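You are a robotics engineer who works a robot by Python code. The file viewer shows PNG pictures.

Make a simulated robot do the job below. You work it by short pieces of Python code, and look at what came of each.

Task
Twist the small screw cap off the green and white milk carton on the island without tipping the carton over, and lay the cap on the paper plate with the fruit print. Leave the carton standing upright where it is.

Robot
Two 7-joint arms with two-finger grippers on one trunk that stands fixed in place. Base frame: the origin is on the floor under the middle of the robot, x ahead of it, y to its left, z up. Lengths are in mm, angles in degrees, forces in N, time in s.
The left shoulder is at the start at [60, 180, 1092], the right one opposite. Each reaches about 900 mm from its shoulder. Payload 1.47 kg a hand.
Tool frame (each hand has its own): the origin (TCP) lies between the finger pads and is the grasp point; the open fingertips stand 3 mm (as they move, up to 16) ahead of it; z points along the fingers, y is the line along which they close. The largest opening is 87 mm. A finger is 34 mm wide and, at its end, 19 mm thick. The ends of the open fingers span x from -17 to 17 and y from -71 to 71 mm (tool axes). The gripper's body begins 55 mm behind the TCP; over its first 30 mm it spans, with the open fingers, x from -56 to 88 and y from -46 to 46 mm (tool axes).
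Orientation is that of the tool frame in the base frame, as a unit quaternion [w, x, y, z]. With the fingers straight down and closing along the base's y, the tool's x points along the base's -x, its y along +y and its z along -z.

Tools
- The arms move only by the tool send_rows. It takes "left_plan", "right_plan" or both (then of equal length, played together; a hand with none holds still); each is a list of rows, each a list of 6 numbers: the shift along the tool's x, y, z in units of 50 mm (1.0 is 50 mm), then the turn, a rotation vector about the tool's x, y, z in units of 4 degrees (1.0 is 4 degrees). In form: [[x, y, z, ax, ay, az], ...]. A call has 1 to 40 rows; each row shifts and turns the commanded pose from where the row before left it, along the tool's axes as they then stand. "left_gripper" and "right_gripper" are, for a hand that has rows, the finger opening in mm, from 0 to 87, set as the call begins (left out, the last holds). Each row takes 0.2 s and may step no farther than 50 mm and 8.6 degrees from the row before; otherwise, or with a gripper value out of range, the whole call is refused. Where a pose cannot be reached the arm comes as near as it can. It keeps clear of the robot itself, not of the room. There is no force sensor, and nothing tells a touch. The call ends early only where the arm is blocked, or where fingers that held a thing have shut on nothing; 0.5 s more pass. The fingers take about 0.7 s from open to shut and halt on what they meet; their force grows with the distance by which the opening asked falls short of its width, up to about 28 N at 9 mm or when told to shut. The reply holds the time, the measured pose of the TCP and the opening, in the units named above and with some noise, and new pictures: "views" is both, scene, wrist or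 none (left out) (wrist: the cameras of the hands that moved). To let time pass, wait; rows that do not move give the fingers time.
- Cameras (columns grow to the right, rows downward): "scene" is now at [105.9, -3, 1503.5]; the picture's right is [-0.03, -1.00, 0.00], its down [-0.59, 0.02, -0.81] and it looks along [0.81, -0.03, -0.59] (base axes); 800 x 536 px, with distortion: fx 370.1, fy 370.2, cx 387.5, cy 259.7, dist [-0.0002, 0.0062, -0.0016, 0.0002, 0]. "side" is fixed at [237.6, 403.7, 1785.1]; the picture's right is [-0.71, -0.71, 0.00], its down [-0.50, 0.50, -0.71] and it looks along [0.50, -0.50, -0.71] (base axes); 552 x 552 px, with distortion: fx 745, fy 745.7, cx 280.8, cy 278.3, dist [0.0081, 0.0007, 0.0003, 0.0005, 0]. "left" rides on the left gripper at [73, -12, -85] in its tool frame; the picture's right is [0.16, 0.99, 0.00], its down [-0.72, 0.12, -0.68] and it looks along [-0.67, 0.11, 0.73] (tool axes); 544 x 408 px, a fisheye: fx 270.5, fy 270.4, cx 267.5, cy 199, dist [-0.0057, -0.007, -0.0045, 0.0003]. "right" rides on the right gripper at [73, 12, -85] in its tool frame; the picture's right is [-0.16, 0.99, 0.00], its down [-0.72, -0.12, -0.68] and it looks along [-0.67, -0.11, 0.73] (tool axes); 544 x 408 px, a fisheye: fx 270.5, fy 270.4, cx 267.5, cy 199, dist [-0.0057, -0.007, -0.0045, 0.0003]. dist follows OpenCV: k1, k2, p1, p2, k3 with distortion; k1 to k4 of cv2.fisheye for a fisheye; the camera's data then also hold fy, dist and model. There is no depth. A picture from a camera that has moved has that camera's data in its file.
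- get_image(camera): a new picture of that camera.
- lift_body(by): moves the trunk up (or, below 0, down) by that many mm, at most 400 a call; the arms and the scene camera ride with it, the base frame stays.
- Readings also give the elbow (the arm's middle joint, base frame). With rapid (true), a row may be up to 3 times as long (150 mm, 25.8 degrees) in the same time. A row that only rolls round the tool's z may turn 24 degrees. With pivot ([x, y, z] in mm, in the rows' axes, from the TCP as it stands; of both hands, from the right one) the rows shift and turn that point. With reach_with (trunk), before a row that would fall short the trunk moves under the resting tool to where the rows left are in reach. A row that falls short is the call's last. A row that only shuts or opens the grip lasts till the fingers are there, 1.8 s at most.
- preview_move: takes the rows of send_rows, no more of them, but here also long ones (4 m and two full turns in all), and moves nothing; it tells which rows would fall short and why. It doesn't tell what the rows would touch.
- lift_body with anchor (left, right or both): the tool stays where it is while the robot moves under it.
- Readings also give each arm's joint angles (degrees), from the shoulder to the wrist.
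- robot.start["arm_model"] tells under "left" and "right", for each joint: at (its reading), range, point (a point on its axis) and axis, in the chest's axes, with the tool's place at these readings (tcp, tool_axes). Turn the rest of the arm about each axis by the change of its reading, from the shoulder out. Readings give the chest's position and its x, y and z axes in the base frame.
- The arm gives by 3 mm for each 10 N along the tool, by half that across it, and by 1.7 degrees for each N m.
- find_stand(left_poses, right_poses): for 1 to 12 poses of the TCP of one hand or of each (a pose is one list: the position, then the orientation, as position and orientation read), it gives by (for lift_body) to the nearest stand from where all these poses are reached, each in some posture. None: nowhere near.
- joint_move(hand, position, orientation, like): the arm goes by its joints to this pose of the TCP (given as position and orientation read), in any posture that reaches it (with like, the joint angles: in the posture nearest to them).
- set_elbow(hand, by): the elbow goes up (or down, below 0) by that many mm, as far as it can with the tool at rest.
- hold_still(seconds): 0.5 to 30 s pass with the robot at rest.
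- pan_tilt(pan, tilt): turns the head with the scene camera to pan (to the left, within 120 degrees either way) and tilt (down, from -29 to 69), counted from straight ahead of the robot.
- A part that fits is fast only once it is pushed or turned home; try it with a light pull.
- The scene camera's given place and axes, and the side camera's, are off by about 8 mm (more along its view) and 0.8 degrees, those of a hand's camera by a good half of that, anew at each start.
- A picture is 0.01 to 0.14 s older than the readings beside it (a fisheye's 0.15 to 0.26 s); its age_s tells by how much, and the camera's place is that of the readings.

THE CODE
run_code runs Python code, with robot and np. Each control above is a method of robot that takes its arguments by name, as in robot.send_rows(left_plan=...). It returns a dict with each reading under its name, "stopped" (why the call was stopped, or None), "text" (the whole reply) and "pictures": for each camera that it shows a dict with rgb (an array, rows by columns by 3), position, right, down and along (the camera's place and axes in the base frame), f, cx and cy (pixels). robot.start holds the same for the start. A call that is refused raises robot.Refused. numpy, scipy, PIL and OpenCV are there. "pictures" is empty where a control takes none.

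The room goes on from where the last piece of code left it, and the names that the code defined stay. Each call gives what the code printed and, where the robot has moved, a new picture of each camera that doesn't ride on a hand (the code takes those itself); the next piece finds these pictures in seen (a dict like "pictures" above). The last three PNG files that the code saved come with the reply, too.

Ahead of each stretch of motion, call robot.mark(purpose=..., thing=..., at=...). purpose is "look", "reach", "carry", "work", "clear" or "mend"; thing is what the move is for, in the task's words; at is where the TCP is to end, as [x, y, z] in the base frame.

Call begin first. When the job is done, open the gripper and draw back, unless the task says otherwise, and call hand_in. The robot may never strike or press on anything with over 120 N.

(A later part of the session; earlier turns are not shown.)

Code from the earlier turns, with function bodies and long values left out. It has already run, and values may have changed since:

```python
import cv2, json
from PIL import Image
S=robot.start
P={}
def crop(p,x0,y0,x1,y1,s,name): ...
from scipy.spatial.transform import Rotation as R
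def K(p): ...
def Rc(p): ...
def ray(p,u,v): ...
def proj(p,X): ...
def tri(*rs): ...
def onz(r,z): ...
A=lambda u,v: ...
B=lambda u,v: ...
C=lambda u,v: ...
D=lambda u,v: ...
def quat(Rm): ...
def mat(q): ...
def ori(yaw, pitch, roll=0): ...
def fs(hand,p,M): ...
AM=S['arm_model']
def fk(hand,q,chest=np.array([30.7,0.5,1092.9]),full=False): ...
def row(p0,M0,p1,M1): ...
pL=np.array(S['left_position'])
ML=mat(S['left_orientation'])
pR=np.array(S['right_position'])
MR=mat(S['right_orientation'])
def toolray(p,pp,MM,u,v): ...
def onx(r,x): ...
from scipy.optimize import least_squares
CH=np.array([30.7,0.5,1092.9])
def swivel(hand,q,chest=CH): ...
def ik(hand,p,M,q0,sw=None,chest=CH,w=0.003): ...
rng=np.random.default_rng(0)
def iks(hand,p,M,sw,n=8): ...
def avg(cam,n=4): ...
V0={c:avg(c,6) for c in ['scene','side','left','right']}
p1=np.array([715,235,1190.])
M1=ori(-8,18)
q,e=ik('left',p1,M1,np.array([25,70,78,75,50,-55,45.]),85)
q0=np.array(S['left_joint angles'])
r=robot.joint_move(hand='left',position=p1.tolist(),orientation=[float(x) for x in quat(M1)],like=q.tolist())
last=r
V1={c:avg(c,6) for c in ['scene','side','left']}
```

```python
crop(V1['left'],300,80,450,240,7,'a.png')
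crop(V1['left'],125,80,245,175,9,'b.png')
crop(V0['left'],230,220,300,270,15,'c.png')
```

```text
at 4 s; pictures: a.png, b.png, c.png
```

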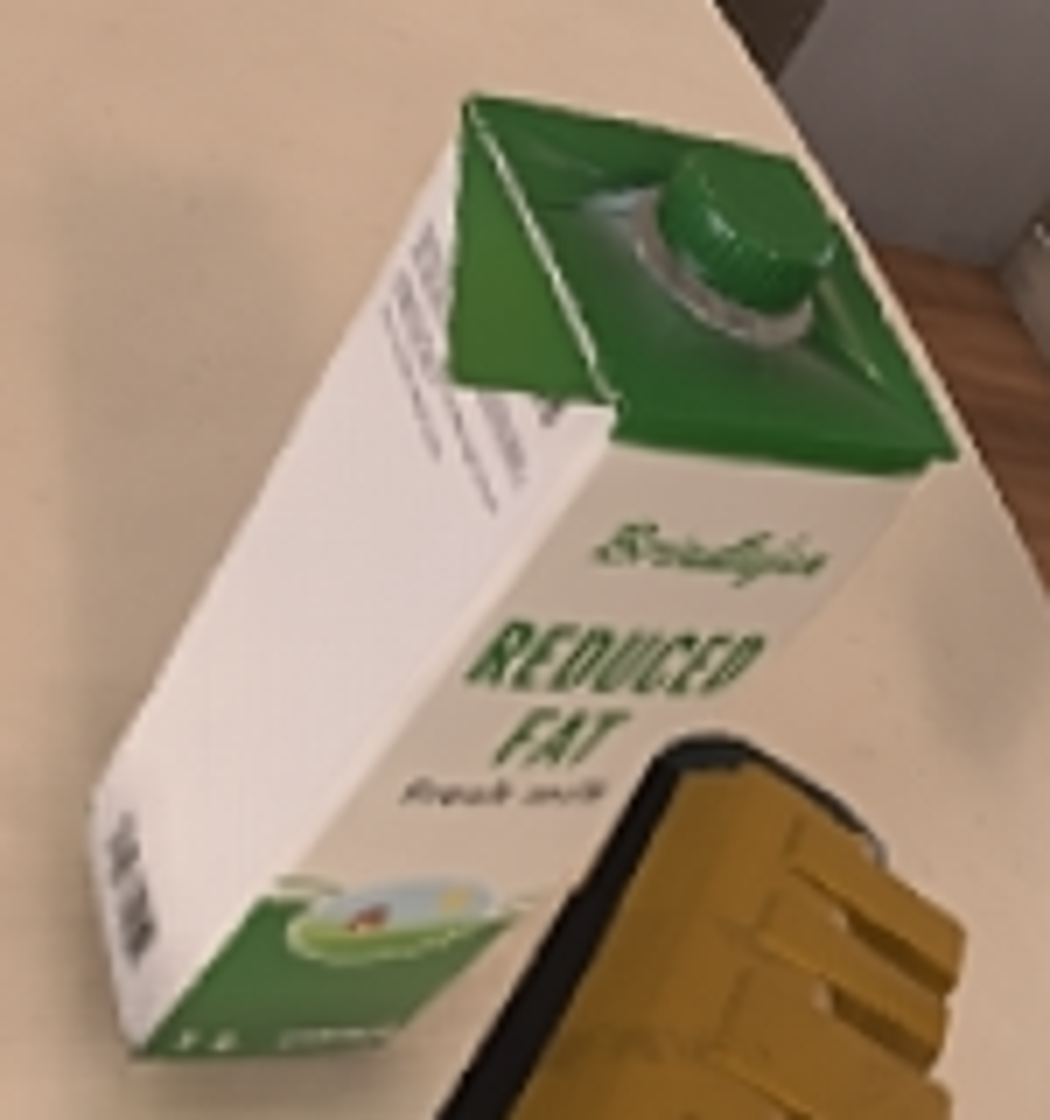

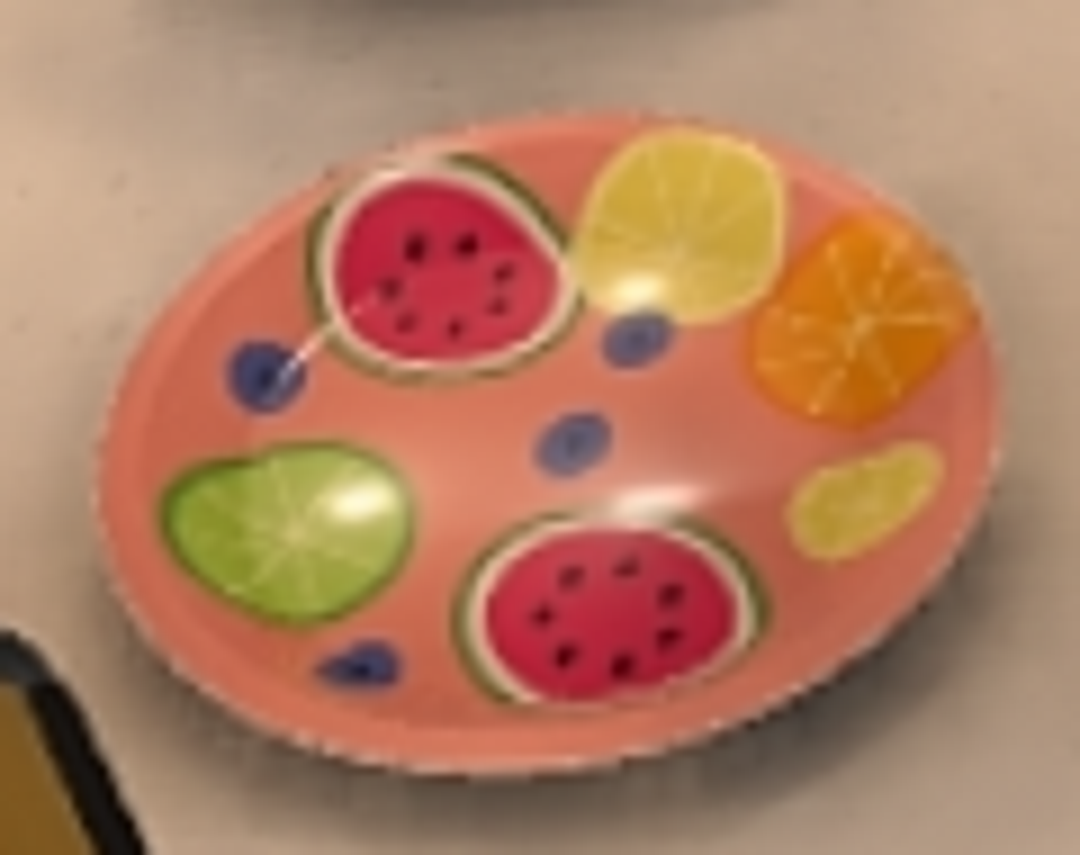

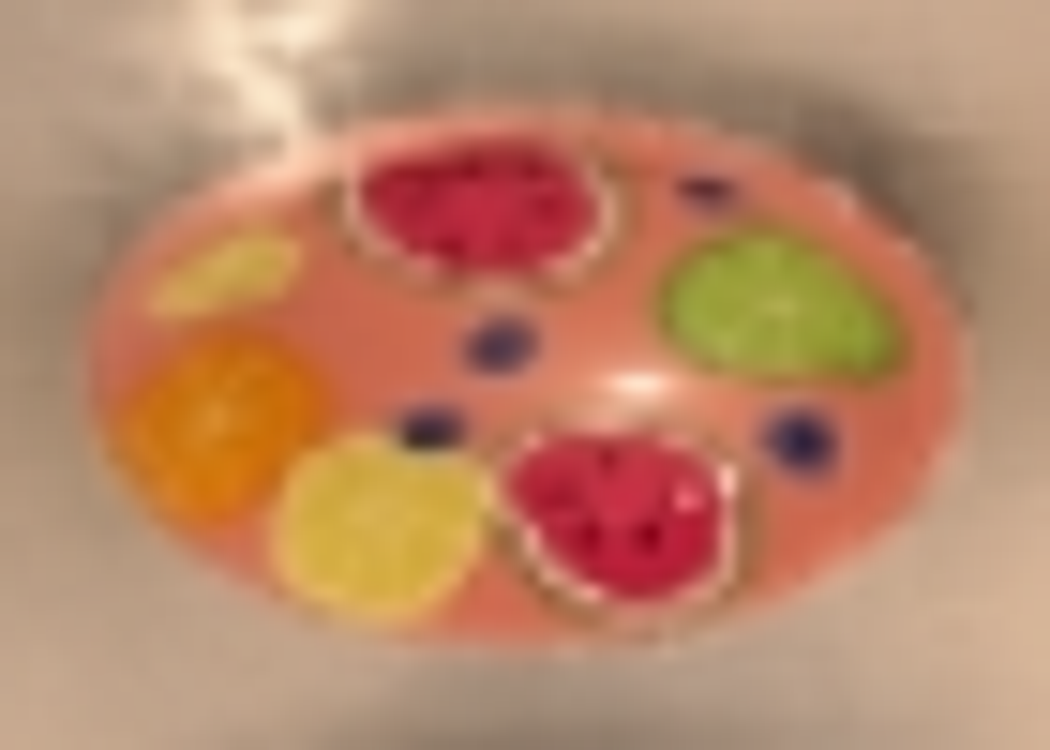

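```python
crop(V0['scene'],228,208,308,258,14,'a.png')
crop(V0['scene'],315,160,425,290,9,'b.png')
crop(V0['side'],80,235,180,315,11,'c.png')
```

```text
at 4 s; pictures: a.png, b.png, c.png
```

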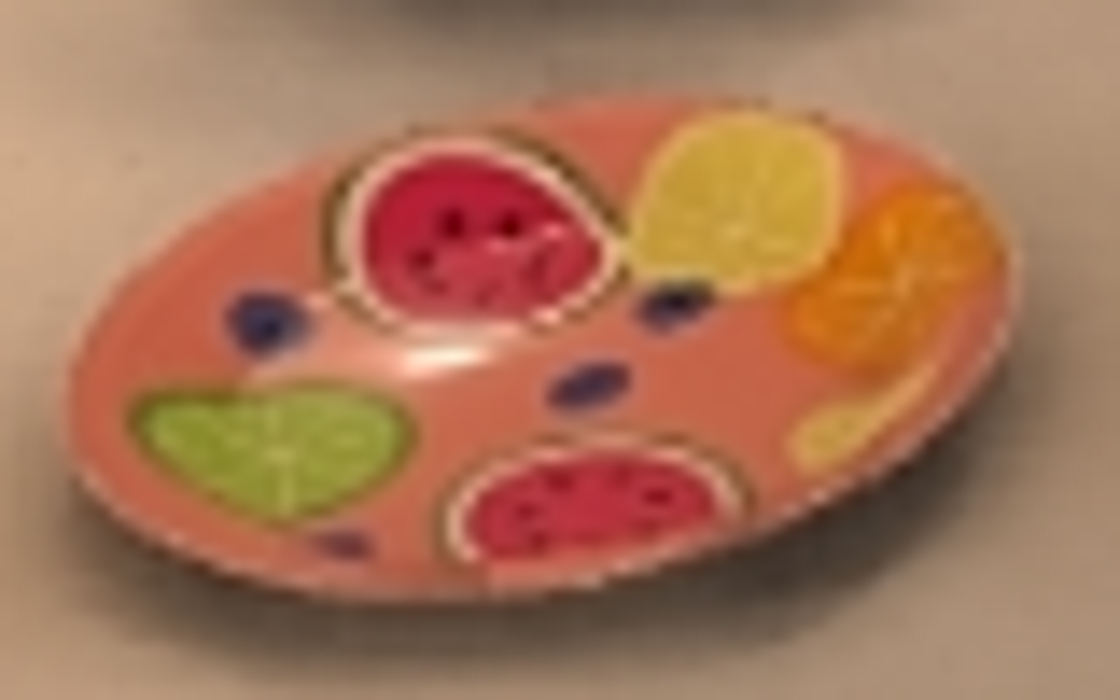

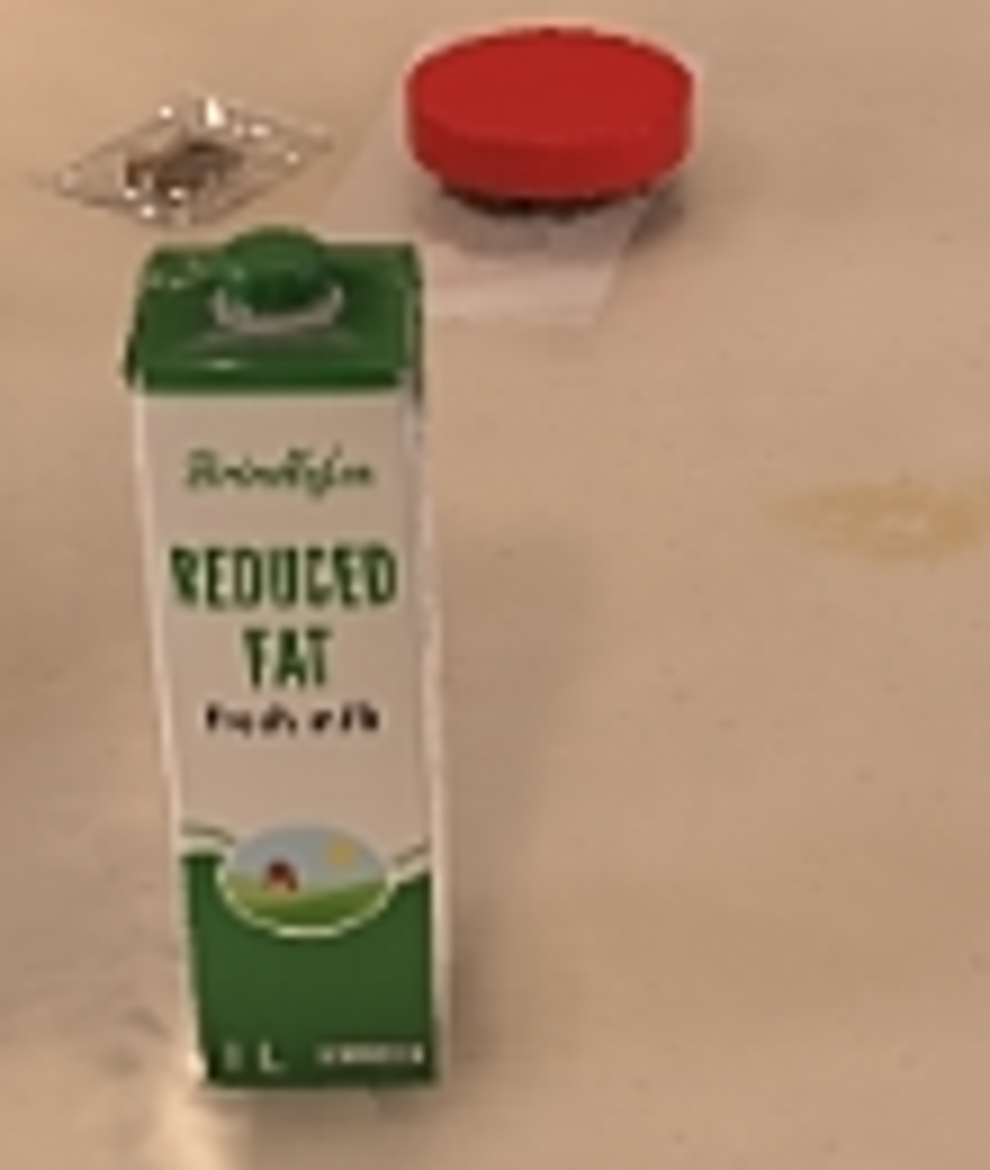

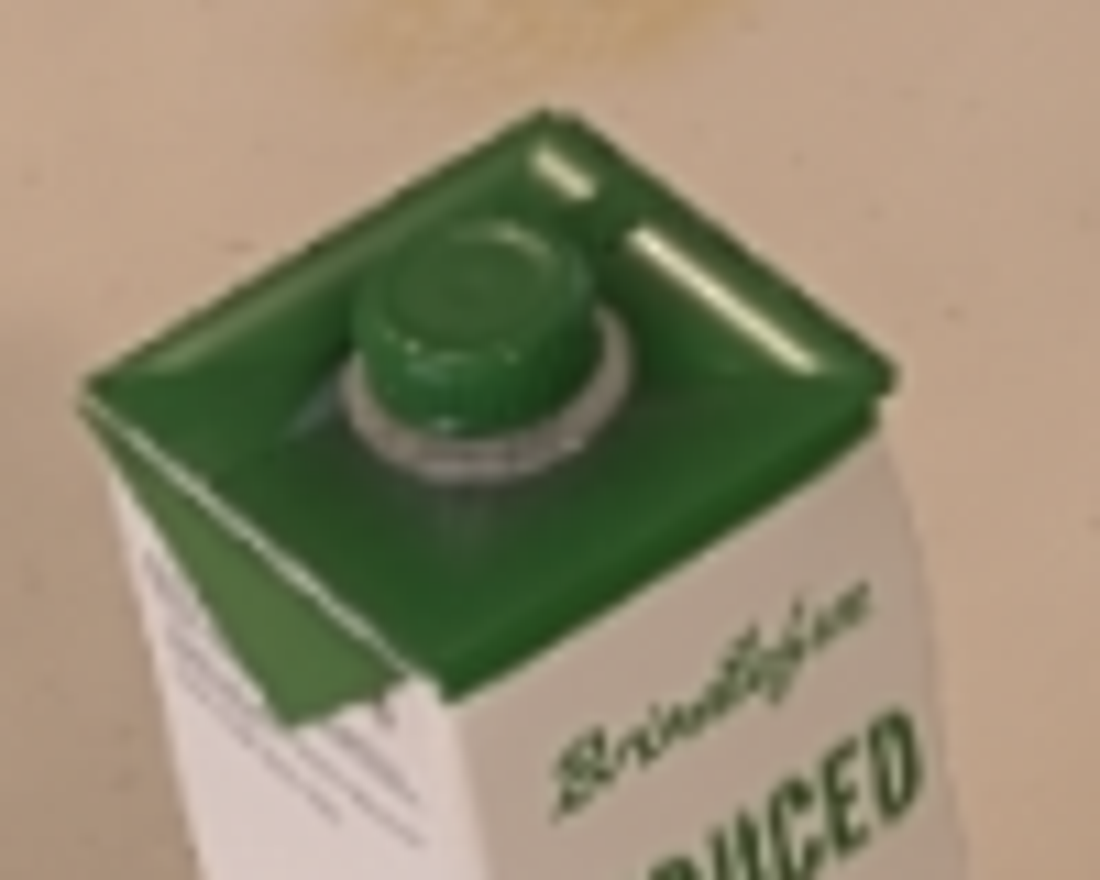

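```python
views={'sc0':('scene',V0['scene']),'sd0':('side',V0['side']),'l0':('left',V0['left']),'r0':('right',V0['right']),'l1':('left',V1['left'])}
def cp(x0,y0,s): return lambda u,v:(x0+(u+.5)/s-.5,y0+(v+.5)/s-.5)
obs=[]
def add(view,f,sig=0.4,**kw):
    for k,uv in kw.items(): obs.append((view,k,np.array(f(*uv)),sig))
add('l1',cp(300,80,7),bFL=(133,1057),bFR=(385,1047),tBL=(468,96),tFR=(960,458),gFL=(612,441),gFR=(920,473),ear=(448,381),barn=(368,918),sun=(455,901),hL=(258,899))
add('l1',cp(300,80,7),1.0,cap=(762,203))
add('l1',cp(125,80,9),b0=(573,443),b1=(637,339),b2=(266,376),b3=(363,666),lime=(293,537),org=(862,324),s1=(415,246),s2=(466,244))
add('l0',cp(230,220,15),b0=(500,345),b1=(430,431),b2=(801,441),b3=(705,191),lime=(775,308),org=(220,420),s1=(648,535),s2=(588,535))
add('sc0',cp(228,208,14),b0=(589,386),b1=(676,305),b2=(267,323),b3=(342,545),lime=(280,453),org=(900,278),s1=(452,222),s2=(510,224))
add('sc0',cp(315,160,9),bFL=(203,1087),bFR=(438,1085),tBL=(148,246),tBR=(416,243),gFL=(140,391),gFR=(402,389),barn=(280,876),sun=(340,853),hL=(181,855),cap=(276,256),stain=(905,522),paper=(594,326))
add('sd0',cp(80,235,11),tBL=(80,388),tBR=(555,107),tFR=(898,378),gFL=(444,703),gFR=(877,425),ear=(286,727),cap=(470,285))
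add('sd0',cp(60,225,6),bFL=(495,1070),bFR=(705,920),barn=(550,824),sun=(600,761),hL=(451,863),stain=(440,42))
add('l0',cp(140,160,5),bFL=(281,131),bFR=(171,121),barn=(207,217),hL=(249,238))
add('r0',cp(340,130,5),bFL=(291,145),bFR=(163,158),barn=(300,245))
add('r0',cp(70,130,3),0.7,stain=(730,361))
add('l1',cp(0,0,2),0.7,paper=(647,139),cab=(885,236),lid=(623,67))
add('sc0',cp(0,0,1),0.7,cab=(638,242),cab2=(559,243),lid=(376,168.5))
add('sd0',cp(0,0,1),1.0,cab=(312,84),cab2=(216,130),paper=(34,224))
cams=['scene','side','left','right']
def corr(p,e):
    q=dict(p); Rm=Rc(p); U,_,Vt=np.linalg.svd(Rm); Rm=U@Vt
    q['position']=p['position']+Rm@e[:3]; Rn=Rm@R.from_rotvec(np.radians(e[3:])).as_matrix()
    q['right'],q['down'],q['along']=Rn.T; return q
extra=[]
def BA(verbose=True):
    global E,PT
    names=sorted({o[1] for o in obs}); X0=[]
    names=[n for n in names if sum(o[1]==n for o in obs)>1]
    ob=[o for o in obs if o[1] in names]
    for n in names: X0.append(tri(*[ray(views[o[0]][1],*o[2]) for o in ob if o[1]==n])[0])
    sg=np.array([[5,5,8,.5,.5,.5]]*2+[[2.5,2.5,4,.3,.3,.3]]*2)
    def f(x):
        e=dict(zip(cams,x[:24].reshape(4,6))); pt=dict(zip(names,x[24:].reshape(-1,3)))
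        vs={k:corr(p,e[c]) for k,(c,p) in views.items()}
        r=[(proj(vs[v],pt[n])[0]-uv)/s for v,n,uv,s in ob]
        r.append(x[:24]/sg.ravel())
        r.append([(pt['bFL'][2]-pt['bFR'][2])/.5,(pt['bFL'][2]-pt['stain'][2])/.5,(pt['bFL'][2]-pt['paper'][2])/1,(pt['b0'][2]-2-pt['bFL'][2])/1.5,pt['cab'][2]/3,pt['cab2'][2]/3,(pt['tBL'][2]-pt['tFR'][2])/.5,(pt['gFL'][2]-pt['gFR'][2])/.5])
        for g in extra: r.append(g(e,vs,pt))
        return np.concatenate(r)
    s=least_squares(f,np.r_[np.zeros(24),np.ravel(X0)],loss='soft_l1',f_scale=2,x_scale='jac')
    E=dict(zip(cams,s.x[:24].reshape(4,6))); PT=dict(zip(names,s.x[24:].reshape(-1,3)))
    sd=np.sqrt(np.diag(np.linalg.inv(s.jac.T@s.jac)))
    if verbose:
        for i,c in enumerate(cams): print(c,E[c],sd[6*i:6*i+6])
        for i,n in enumerate(names): print(n,PT[n].round(1),sd[24+3*i:27+3*i].round(1))
        res=s.fun[:2*len(ob)].reshape(-1,2); print('rms',res.std(),[(o[0],o[1],r_.round(1)) for o,r_ in zip(ob,res) if np.abs(r_).max()>2])
BA()
def cv_(k): return corr(views[k][1],E[views[k][0]])
rim={'l1':(cp(125,80,9),[(93,490),(150,340),(300,195),(450,130),(600,112),(800,155),(950,270),(1003,410),(960,570),(800,700),(650,757),(480,775),(300,742),(150,635)]),
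'l0':(cp(230,220,15),[(82,365),(160,215),(400,118),(560,107),(750,145),(900,240),(970,365),(900,525),(750,615),(520,655),(280,598),(140,495)]),
'sc0':(cp(228,208,14),[(60,405),(130,270),(300,160),(500,105),(660,92),(850,118),(980,185),(1022,275),(960,405),(800,515),(600,582),(400,603),(220,570),(100,490)])}
def fitcirc(rim,x0):
    rs=[ray(cv_(k),*f(*uv)) for k,(f,l) in rim.items() for uv in l]
    s=least_squares(lambda x:[np.linalg.norm(onz(r,x[2])[:2]-x[:2])-x[3] for r in rs],x0); return s.x,s.fun.std()
pl,e=fitcirc(rim,[1010,310,940,90]); print(pl,e,np.hypot(pl[0]-60.8,pl[1]-180.2))
```

```text
scene [ 0.09  1.56  0.59 -0.65 -0.25 -0.47] [2.69 2.57 4.07 0.12 0.15 0.22]
side [ 0.74  7.48 -1.95  0.19  0.3   0.04] [2.75 3.13 4.81 0.17 0.14 0.22]
left [ 2.75 -1.22 -2.23  0.37 -0.17 -0.01] [1.59 1.32 2.94 0.11 0.13 0.21]
right [-1.89 -0.17  2.54  0.12 -0.43  0.09] [2.45 1.99 3.4  0.19 0.24 0.24]
b0 [1012.7  314.6  918.7] [3.7 1.  3.7]
b1 [1044.4  303.7  918.5] [5.5 1.3 5.1]
b2 [1031.   384.1  922.9] [5.8 2.  5.4]
b3 [953.9 350.3 919.2] [4.3 1.5 4.7]
bFL [807.1 101.7 916.9] [2.4 0.8 3.5]
bFR [806.8  38.2 916.9] [2.5 1.1 3.5]
barn [804.3  77.  990. ] [2.5 0.9 3.2]
cab [ 2292.9 -1878.5     0.6] [14.7 12.7  3. ]
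cab2 [ 2312.6 -1308.9    -0.2] [13.2  9.6  3. ]
cap [ 840.4   69.5 1149. ] [3.  1.4 2.9]
ear [ 839.4  104.2 1104.2] [3.6 1.9 3.8]
gFL [ 807.1  100.9 1129.6] [2.7 1.1 2.8]
gFR [ 808.3   39.9 1129.4] [2.7 1.4 2.8]
hL [806.8 102.  995.8] [2.6 0.9 3.4]
lid [1393.6    7.8  957.2] [11.4  3.3  5.7]
lime [987.4 370.6 919.7] [4.9 1.7 5. ]
org [1041.5  255.3  925.6] [5.1 1.  4.8]
paper [1256.1   -6.1  916.7] [5.2 2.2 3.6]
s1 [1072.2  356.9  922.1] [6.6 1.9 5.7]
s2 [1072.6  344.7  922.1] [6.5 1.8 5.6]
stain [1110.8 -113.3  916.8] [4.2 2.3 3.5]
sun [804.5  60.9 997.7] [2.6 1.2 3.4]
tBL [ 870.   104.1 1136.4] [3.  1.2 2.8]
tBR [ 869.1   37.9 1137.6] [3.2 1.5 3. ]
tFR [ 806.3   37.6 1136.4] [2.8 1.5 2.9]
rms 0.5328242752974665 [('sd0', 'paper', array([ 0.8, -2.4]))]
[1009.84  319.42  934.66   94.57] 1.5560982790639817 959.2016780901907
at 4 s; pictures: none, as the robot has not moved
```

```python
def draw(p,pts_list,x0,y0,x1,y1,s,name=None,cols=[(255,0,0),(0,255,255),(255,0,255),(0,0,255),(255,255,0)]):
    im=np.array(Image.fromarray(p['rgb']).crop((x0,y0,x1,y1)).resize(((x1-x0)*s,(y1-y0)*s),Image.BICUBIC))
    for i,pts in enumerate(pts_list):
        uv=((proj(p,pts)-[x0,y0]+.5)*s-.5)
        cv2.polylines(im,[np.round(uv*16).astype(np.int32)],False,cols[i%len(cols)],1,cv2.LINE_AA,4)
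    if name: Image.fromarray(im).save(name)
    return im
def box(x0,x1,y0,y1,z0,z1):
    return np.array([(x0,y0,z0),(x1,y0,z0),(x1,y1,z0),(x0,y1,z0),(x0,y0,z0),(x0,y0,z1),(x1,y0,z1),(x1,y0,z0),(x1,y0,z1),(x1,y1,z1),(x1,y1,z0),(x1,y1,z1),(x0,y1,z1),(x0,y1,z0),(x0,y1,z1),(x0,y0,z1)],float)
def circ(c,r,n=60): a=np.linspace(0,2*np.pi,n); return np.c_[c[0]+r*np.cos(a),c[1]+r*np.sin(a),np.full(n,c[2])]
G=[box(-56,-38,-14,14,-75,-113),circ((0,0,-55),37),box(-17,17,56,71,3,3)]
pL1=np.array(last['left_position']);ML1=mat(last['left_orientation'])
draw(cv_('sd0'),[pR+g@MR.T for g in G],400,60,552,240,6,'a.png')
draw(corr(V1['scene'],E['scene']),[pL1+g@ML1.T for g in G],170,135,300,260,8,'b.png')
# top view of the plate at rim height
def ortho(p,cx,cy,z,half,s):
    n=int(2*half*s); g=(np.arange(n)+.5)/s-half
    XX,YY=np.meshgrid(cx-g,cy-g,indexing='ij')
    uv=proj(p,np.c_[XX.ravel(),YY.ravel(),np.full(n*n,z)]).reshape(n,n,2).astype(np.float32)
    return cv2.remap(p['rgb'],uv[...,0],uv[...,1],cv2.INTER_CUBIC)
ims=[ortho(cv_(k),pl[0],pl[1],pl[2],115,2) for k in ['l1','l0','sc0']]
for im in ims: cv2.circle(im,(230,230),int(pl[3]*2),(0,255,255),1)
Image.fromarray(np.hstack(ims)).save('c.png')
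```

```text
at 4 s; pictures: a.png, b.png, c.png
```

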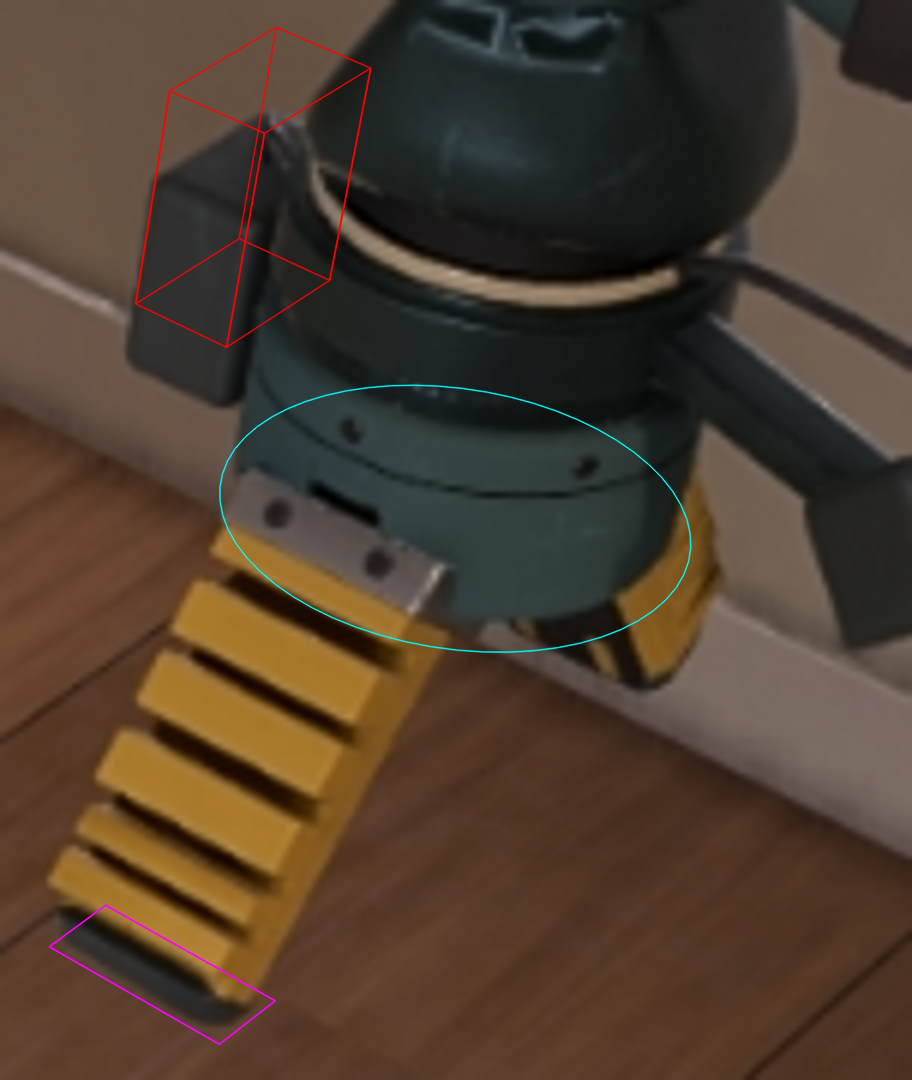

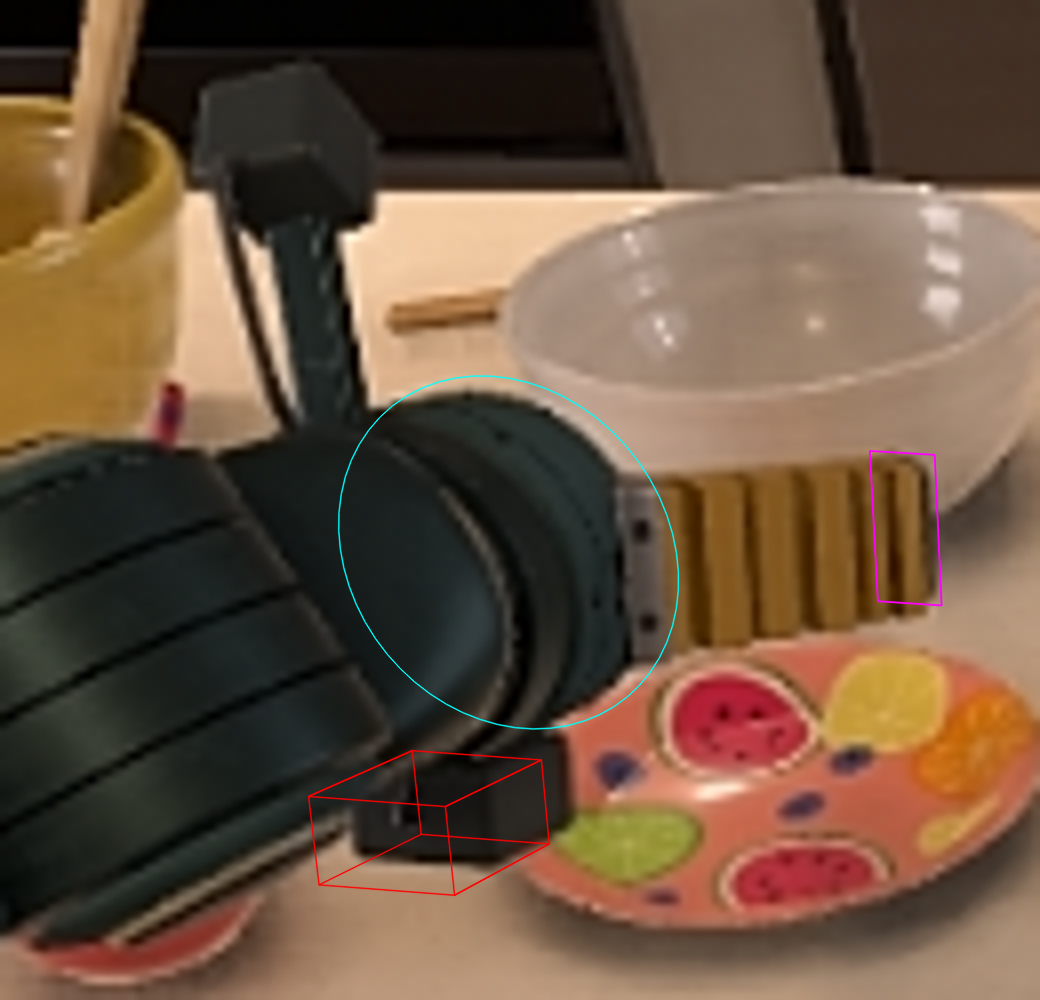

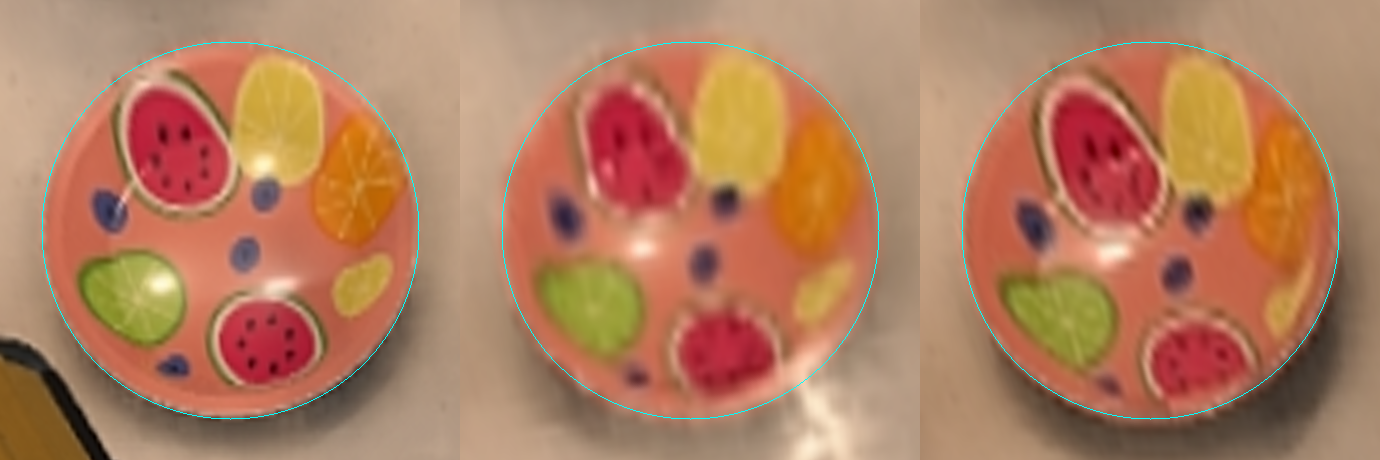

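```python
from scipy.spatial.transform import Slerp
from scipy.interpolate import CubicSpline
cmd={'left':(p1.copy(),M1.copy()),'right':(pR.copy(),MR.copy())}
def ease(n):
    # trapezoid speed profile
    v=np.minimum(np.minimum(np.arange(n)+1,n-np.arange(n)),3.0); return np.cumsum(v)/v.sum()
def line(p0,M0,p1,M1,n=None,v=35,w=7,via=None):
    p1=np.array(p1,float); rv=R.from_matrix(M0.T@M1).as_rotvec()
    f=(lambda s:p0+s*(p1-p0)) if via is None else (lambda s:(1-s)**2*p0+2*s*(1-s)*np.array(via)+s*s*p1)
    if n is None:
        n=1
        while True:
            s=np.r_[0,ease(n)]; d=np.linalg.norm(np.diff([f(x) for x in s],axis=0),axis=1).max()
            if d<=v and np.diff(s).max()*np.degrees(np.linalg.norm(rv))<=w: break
            n+=1
    return [(f(s),M0@R.from_rotvec(rv*s).as_matrix()) for s in ease(n)]
def torows(hand,poses):
    out=[];p,M=cmd[hand]
    for q,N in poses: out.append(row(p,M,q,N)); p,M=np.array(q),N
    return out
def prev(**kw): return robot.preview_move(**{h+'_plan':torows(h,ps) for h,ps in kw.items()})['text']
def go(left=None,right=None,lg=None,rg=None):
    global last
    kw={}
    if left: kw['left_plan']=torows('left',left)
    if right: kw['right_plan']=torows('right',right)
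    if lg is not None: kw['left_gripper']=lg
    if rg is not None: kw['right_gripper']=rg
    r=robot.send_rows(**kw); last=r
    for h,ps in [('left',left),('right',right)]:
        if ps:
            cmd[h]=(np.array(ps[-1][0]),ps[-1][1])
            print(h,'t',r['t'],'pos',r[h+'_position'],'err',np.array(r[h+'_position'])-cmd[h][0],'rot',R.from_matrix(mat(r[h+'_orientation'])@cmd[h][1].T).as_rotvec(degrees=True),'grip',r[h+'_grip_width'],'q',r[h+'_joint angles'])
    if r['stopped']: print('STOPPED',r['text'])
    return r
SH=np.array([60.9,180.1,0]); hd=np.degrees(np.arctan2(pl[1]-SH[1],pl[0]-SH[0])); U=np.array([np.cos(np.radians(hd)),np.sin(np.radians(hd)),0])
Z=np.array([0,0,1.])
p2=SH+872*U+975*Z; M2=ori(hd,24)
ps=line(*cmd['left'],p2,M2)
t=prev(left=ps); print(len(ps),t)
print(prev(left=ps+[(SH+d*U+952*Z,M2) for d in [872,874,876,878,880,882,884]]))
if 'stretched' not in t and 'limit' not in t:
    robot.mark(purpose='reach',thing='near rim of the paper plate',at=p2.tolist())
    go(left=ps,lg=20)
    V2={c:avg(c,6) for c in ['scene','side','left']}
    crop(V2['left'],0,0,544,408,2,'a.png')
```

```text
11 every row is in reach
every row is in reach
left t 7.0 pos [922.7, 307.3, 975.1] err [-0.95  0.54  0.1 ] rot [-0.05 -0.11 -0.05] grip 21.1 q [21.7, 85.4, 69.2, 28.4, 56.8, -24.8, 37.3]
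at 7 s; pictures: scene, side, a.png
```

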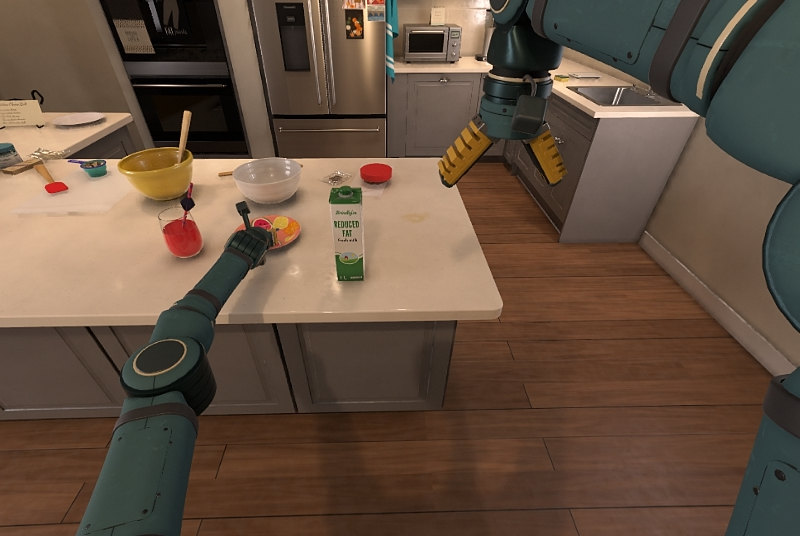

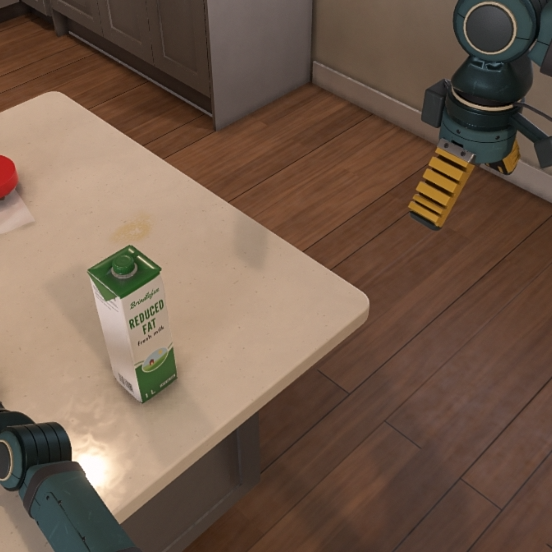

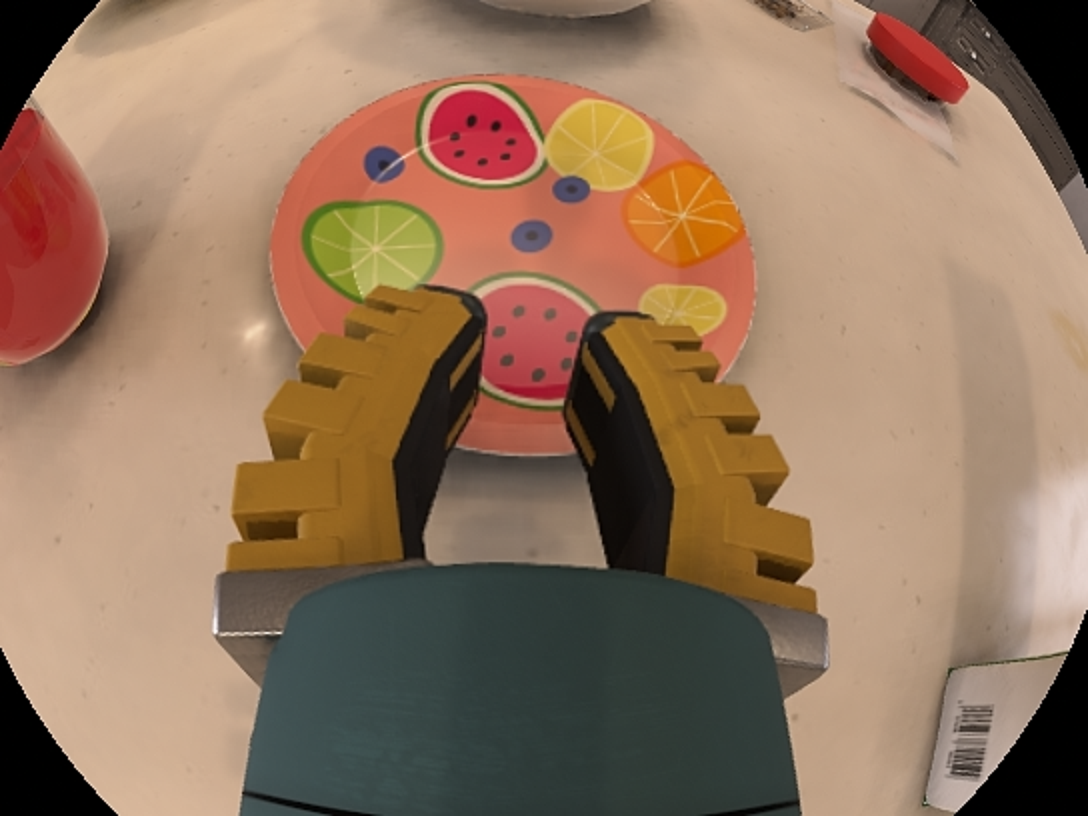

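```python
views['l2']=('left',V2['left']); pL2=np.array(last['left_position']);ML2=mat(last['left_orientation'])
crop(V2['left'],180,130,360,295,6,'a.png')
crop(V2['left'],125,25,395,240,4,'b.png')
crop(V2['left'],440,300,544,408,8,'c.png')
print(prev(left=[(SH+d*U+952*Z,M2) for d in [872,876,880,882,884,886,888,890,900]]))
```

```text
left hand would fall short: row 3, 9 (row 3: the arm is stretched; short by 4.0 mm and 0.0 degrees; no clear posture reaches the last pose from here; with reach_with the robot looks for a place from which the rows are in reach)
at 7 s; pictures: scene, side, a.png, b.png, c.png
```

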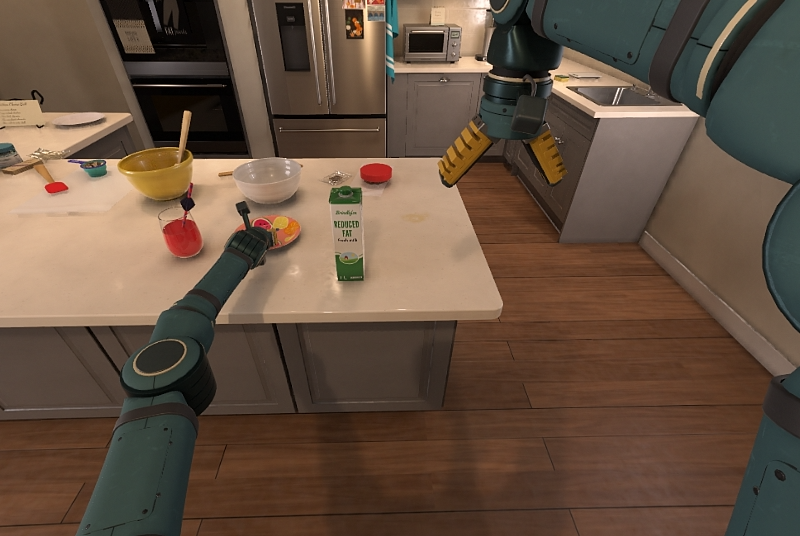

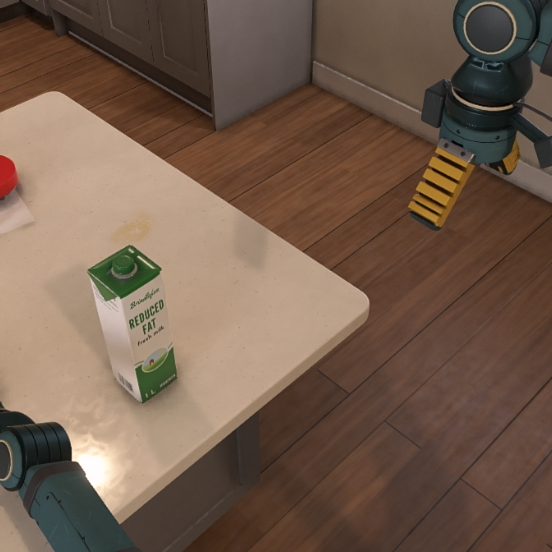

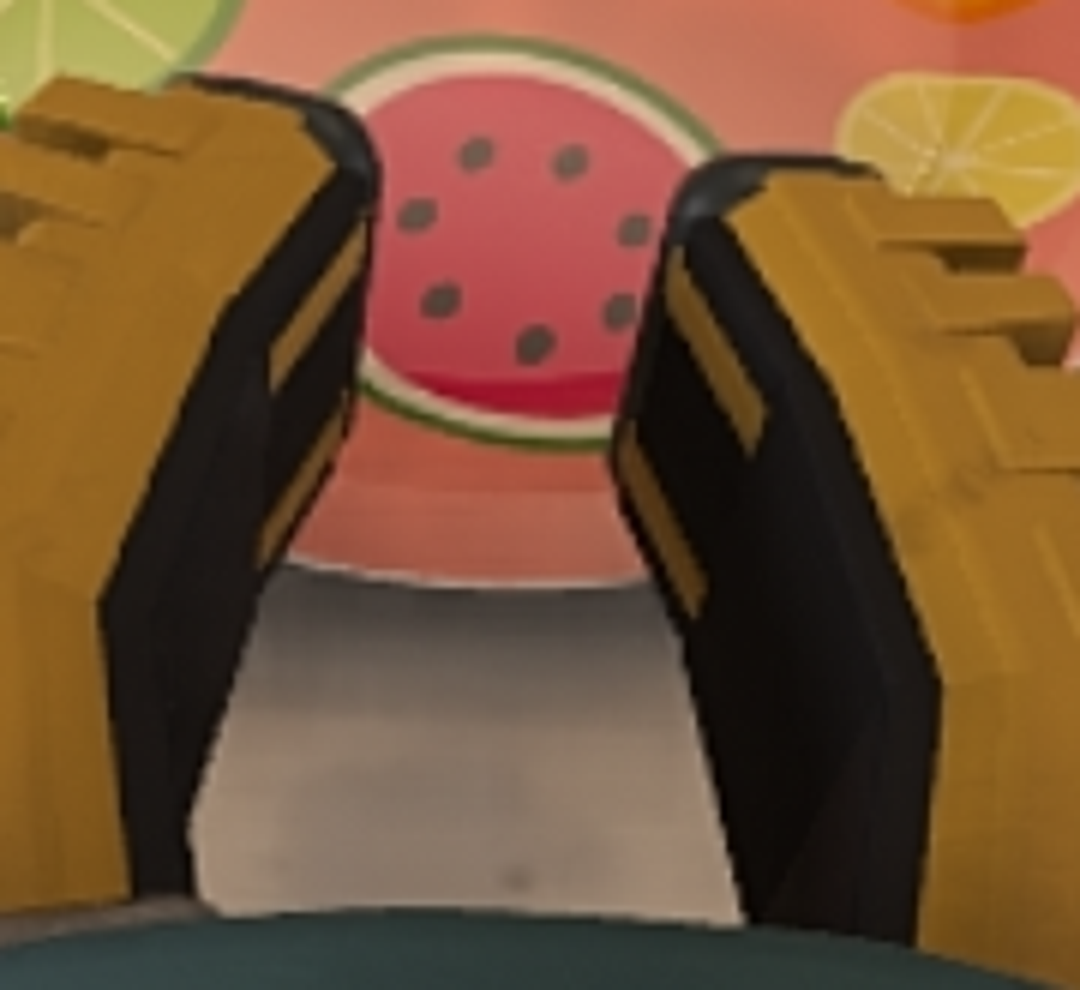

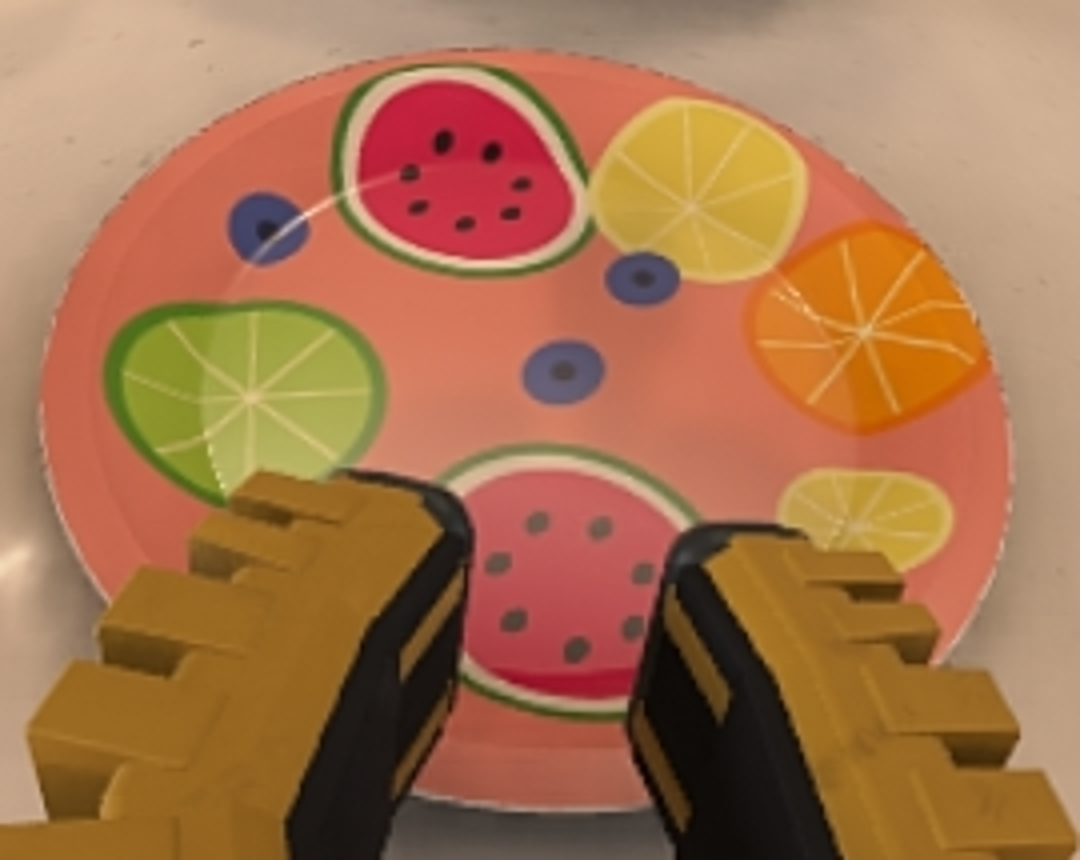

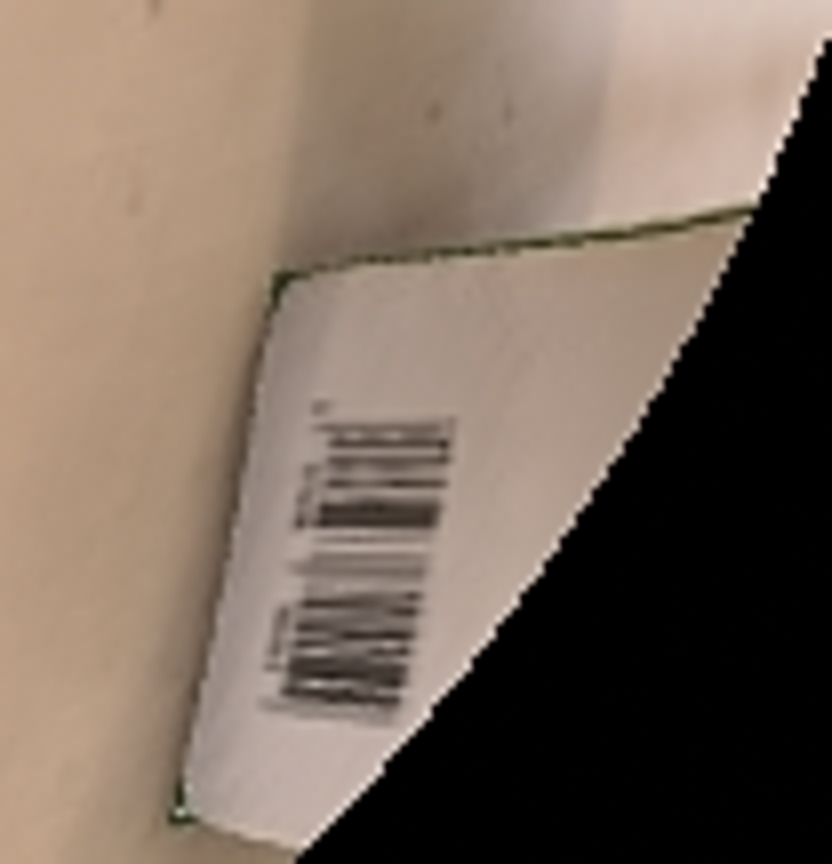

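```python
f2=cp(125,25,4)
add('l2',f2,b0=(563,371),b1=(642,278),b2=(267,229),lime=(251,398),org=(865,331),s1=(443,141),s2=(491,152),s3=(537,523),s4=(600,527),s5=(513,621),s6=(576,650),s7=(464,224))
add('l1',cp(125,80,9),s3=(571,576),s4=(627,569),s5=(566,655),s6=(623,665),s7=(455,327))
add('l2',cp(440,300,8),0.7,bFL=(171,822))
add('l2',cp(0,0,2),0.7,paper=(958,163))
fa=cp(180,130,6); fo=cp(60,130,3)
sym=[('up stripe near',fa(272,392),fa(752,455)),('up stripe near2',fa(268,350),fa(768,410)),('up stripe far',fa(362,225),fa(680,246)),('low stripe near',fa(258,572),fa(697,618)),('low stripe far',fa(346,400),fa(631,422)),('kink',fa(97,600),fa(943,682)),('pad top',fa(338,168),fa(722,217)),('rib',f2(28,730),f2(1045,772)),('rib2',f2(138,565),f2(990,670)),('rib4',f2(257,470),f2(880,552)),('br',cp(0,0,2)(219,573),cp(0,0,2)(826,618))]
def symtri(p,pp,MM,a,b):
    r1=toolray(p,pp,MM,*a); o,d=toolray(p,pp,MM,*b); m=np.array([1,-1,1]); return r1,(o*m,d*m)
def gsym(e,vs,pt):
    out=[]
    for n,a,b in sym:
        if n=='rib': continue
        (o1,d1),(o2,d2)=symtri(vs['l2'],pL2,ML2,a,b); nn=np.cross(d1,d2); out.append((o1-o2)@nn/np.linalg.norm(nn)/0.4)
    return out
extra=[gsym]
BA()
for n,a,b in sym: print(n,*tri(*symtri(cv_('l2'),pL2,ML2,a,b)))
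rim['l2']=(f2,[(40,410),(75,270),(200,133),(350,65),(500,47),(650,70),(800,145),(950,280),(1013,460),(985,590),(940,660),(560,811),(620,809),(430,797),(100,595),(58,510)])
rim2={k:rim[k] for k in ['l1','l2']}
pl,e=fitcirc(rim2,[1010,310,940,90]); print(pl,e,np.hypot(pl[0]-60.8,pl[1]-180.2))
for n,uv,z in [('lip in',fa(500,492),pl[2]),('floor',fa(540,372),PT['b0'][2]),('floorL',f2(203,410),PT['b0'][2]),('floorR',f2(857,410),PT['b0'][2]),('lipL',f2(85,420),pl[2])]:
    X=onz(ray(cv_('l2'),*uv),z); print(n,X,np.linalg.norm(X[:2]-pl[:2]),(X-SH)@U)
```

```text
scene [ 0.53  7.07  0.07 -0.49 -0.16 -0.2 ] [2.44 1.97 3.31 0.11 0.13 0.18]
side [ 6.16 10.92  0.05  0.2   0.17  0.56] [2.25 2.79 3.62 0.16 0.13 0.19]
left [ 5.33  2.52 -2.05  0.67 -0.38  0.43] [0.77 0.9  2.16 0.08 0.08 0.17]
right [-2.04 -1.16  1.87  0.23 -0.66  0.07] [2.55 2.05 3.31 0.2  0.24 0.24]
b0 [1017.2  314.1  914.7] [2.1 0.7 2.4]
b1 [1051.8  303.3  912.8] [3.2 0.7 3.2]
b2 [1035.6  384.1  919.5] [3.6 1.6 3.6]
b3 [956.5 349.7 916.3] [3.4 1.3 3.7]
bFL [807.2 100.2 913.2] [1.7 0.7 2.1]
bFR [806.   36.7 913.4] [1.8 0.8 2.1]
barn [802.7  75.5 988. ] [1.7 0.8 2. ]
cab [ 2283.  -1878.      0.2] [13.8 12.   3. ]
cab2 [ 2308.3 -1312.1    -0.3] [12.7  9.2  3. ]
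cap [ 837.2   67.2 1147.4] [2.1 1.2 2.1]
ear [ 836.2  102.3 1103.3] [2.9 1.8 3. ]
gFL [ 804.2   98.8 1128. ] [1.8 1.1 1.9]
gFR [ 804.9   38.  1127.8] [1.9 1.2 1.9]
hL [804.8 100.7 994.1] [1.8 0.8 2.3]
lid [1392.9    3.8  957.2] [10.8  3.   5.2]
lime [993.1 371.2 914.8] [2.3 1.1 2.9]
org [1046.5  254.   920.9] [2.4 0.8 2.5]
paper [1259.7  -10.2  913.2] [3.1 1.7 2.2]
s1 [1079.   357.   917.7] [5.5 1.6 4.6]
s2 [1081.   345.4  915.8] [5.2 1.3 4.4]
s3 [980.6 311.1 913.8] [3.3 0.7 4.6]
s4 [984.4 299.7 911.8] [3.2 0.6 4.4]
s5 [959.6 310.6 914.1] [2.4 0.6 3.8]
s6 [957.3 298.9 913.7] [2.2 0.6 3.5]
s7 [1066.6  347.5  903.3] [31.3  7.  28.6]
stain [1110.7 -116.8  913.2] [2.9 1.5 2.1]
sun [802.5  59.4 995.6] [1.9 1.  2.3]
tBL [ 867.2  101.6 1135.1] [2.1 1.1 1.9]
tBR [ 866.    35.6 1136. ] [2.4 1.3 2.2]
tFR [ 802.5   36.  1135. ] [1.9 1.4 1.9]
rms 0.6112571459082777 [('l0', 'hL', array([ 0.3, -2.9])), ('sd0', 'paper', array([ 0.1, -2.5])), ('l2', 'bFL', array([0. , 2.3]))]
up stripe near [ 38.49  -8.16 -48.46] [0.2, 0.2]
up stripe near2 [ 39.89  -8.43 -47.83] [0.1, 0.1]
up stripe far [ 40.    -5.9  -39.78] [0.3, 0.3]
low stripe near [ 29.05  -8.39 -47.87] [0.0, 0.0]
low stripe far [ 30.7   -5.85 -39.26] [0.2, 0.2]
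kink [ 42.12 -11.49 -61.1 ] [0.0, 0.0]
pad top [ 42.26  -6.99 -40.22] [0.0, 0.0]
rib [ 41.62 -23.9  -55.41] [1.7, 1.7]
rib2 [ 43.99 -21.31 -48.35] [0.1, 0.1]
rib4 [ 42.98 -18.03 -37.18] [0.1, 0.1]
br [ 44.64 -20.59 -74.71] [0.1, 0.1]
[1015.39  319.11  929.45   95.58] 1.3674604364047778 964.6429304342247
lip in [932.28 299.51 929.45] 85.39103087138031 879.480633114216
floor [953.63 297.63 914.65] 65.38850358051111 900.3324177695064
floorL [988.23 379.55 914.65] 66.25839651446007 946.4682870220322
floorR [1028.59  252.77  914.65] 67.63790445325377 967.9810477407065
lipL [970.69 393.57 929.45] 86.84173376798218 931.1503195440849
at 7 s; pictures: none, as the robot has not moved
```

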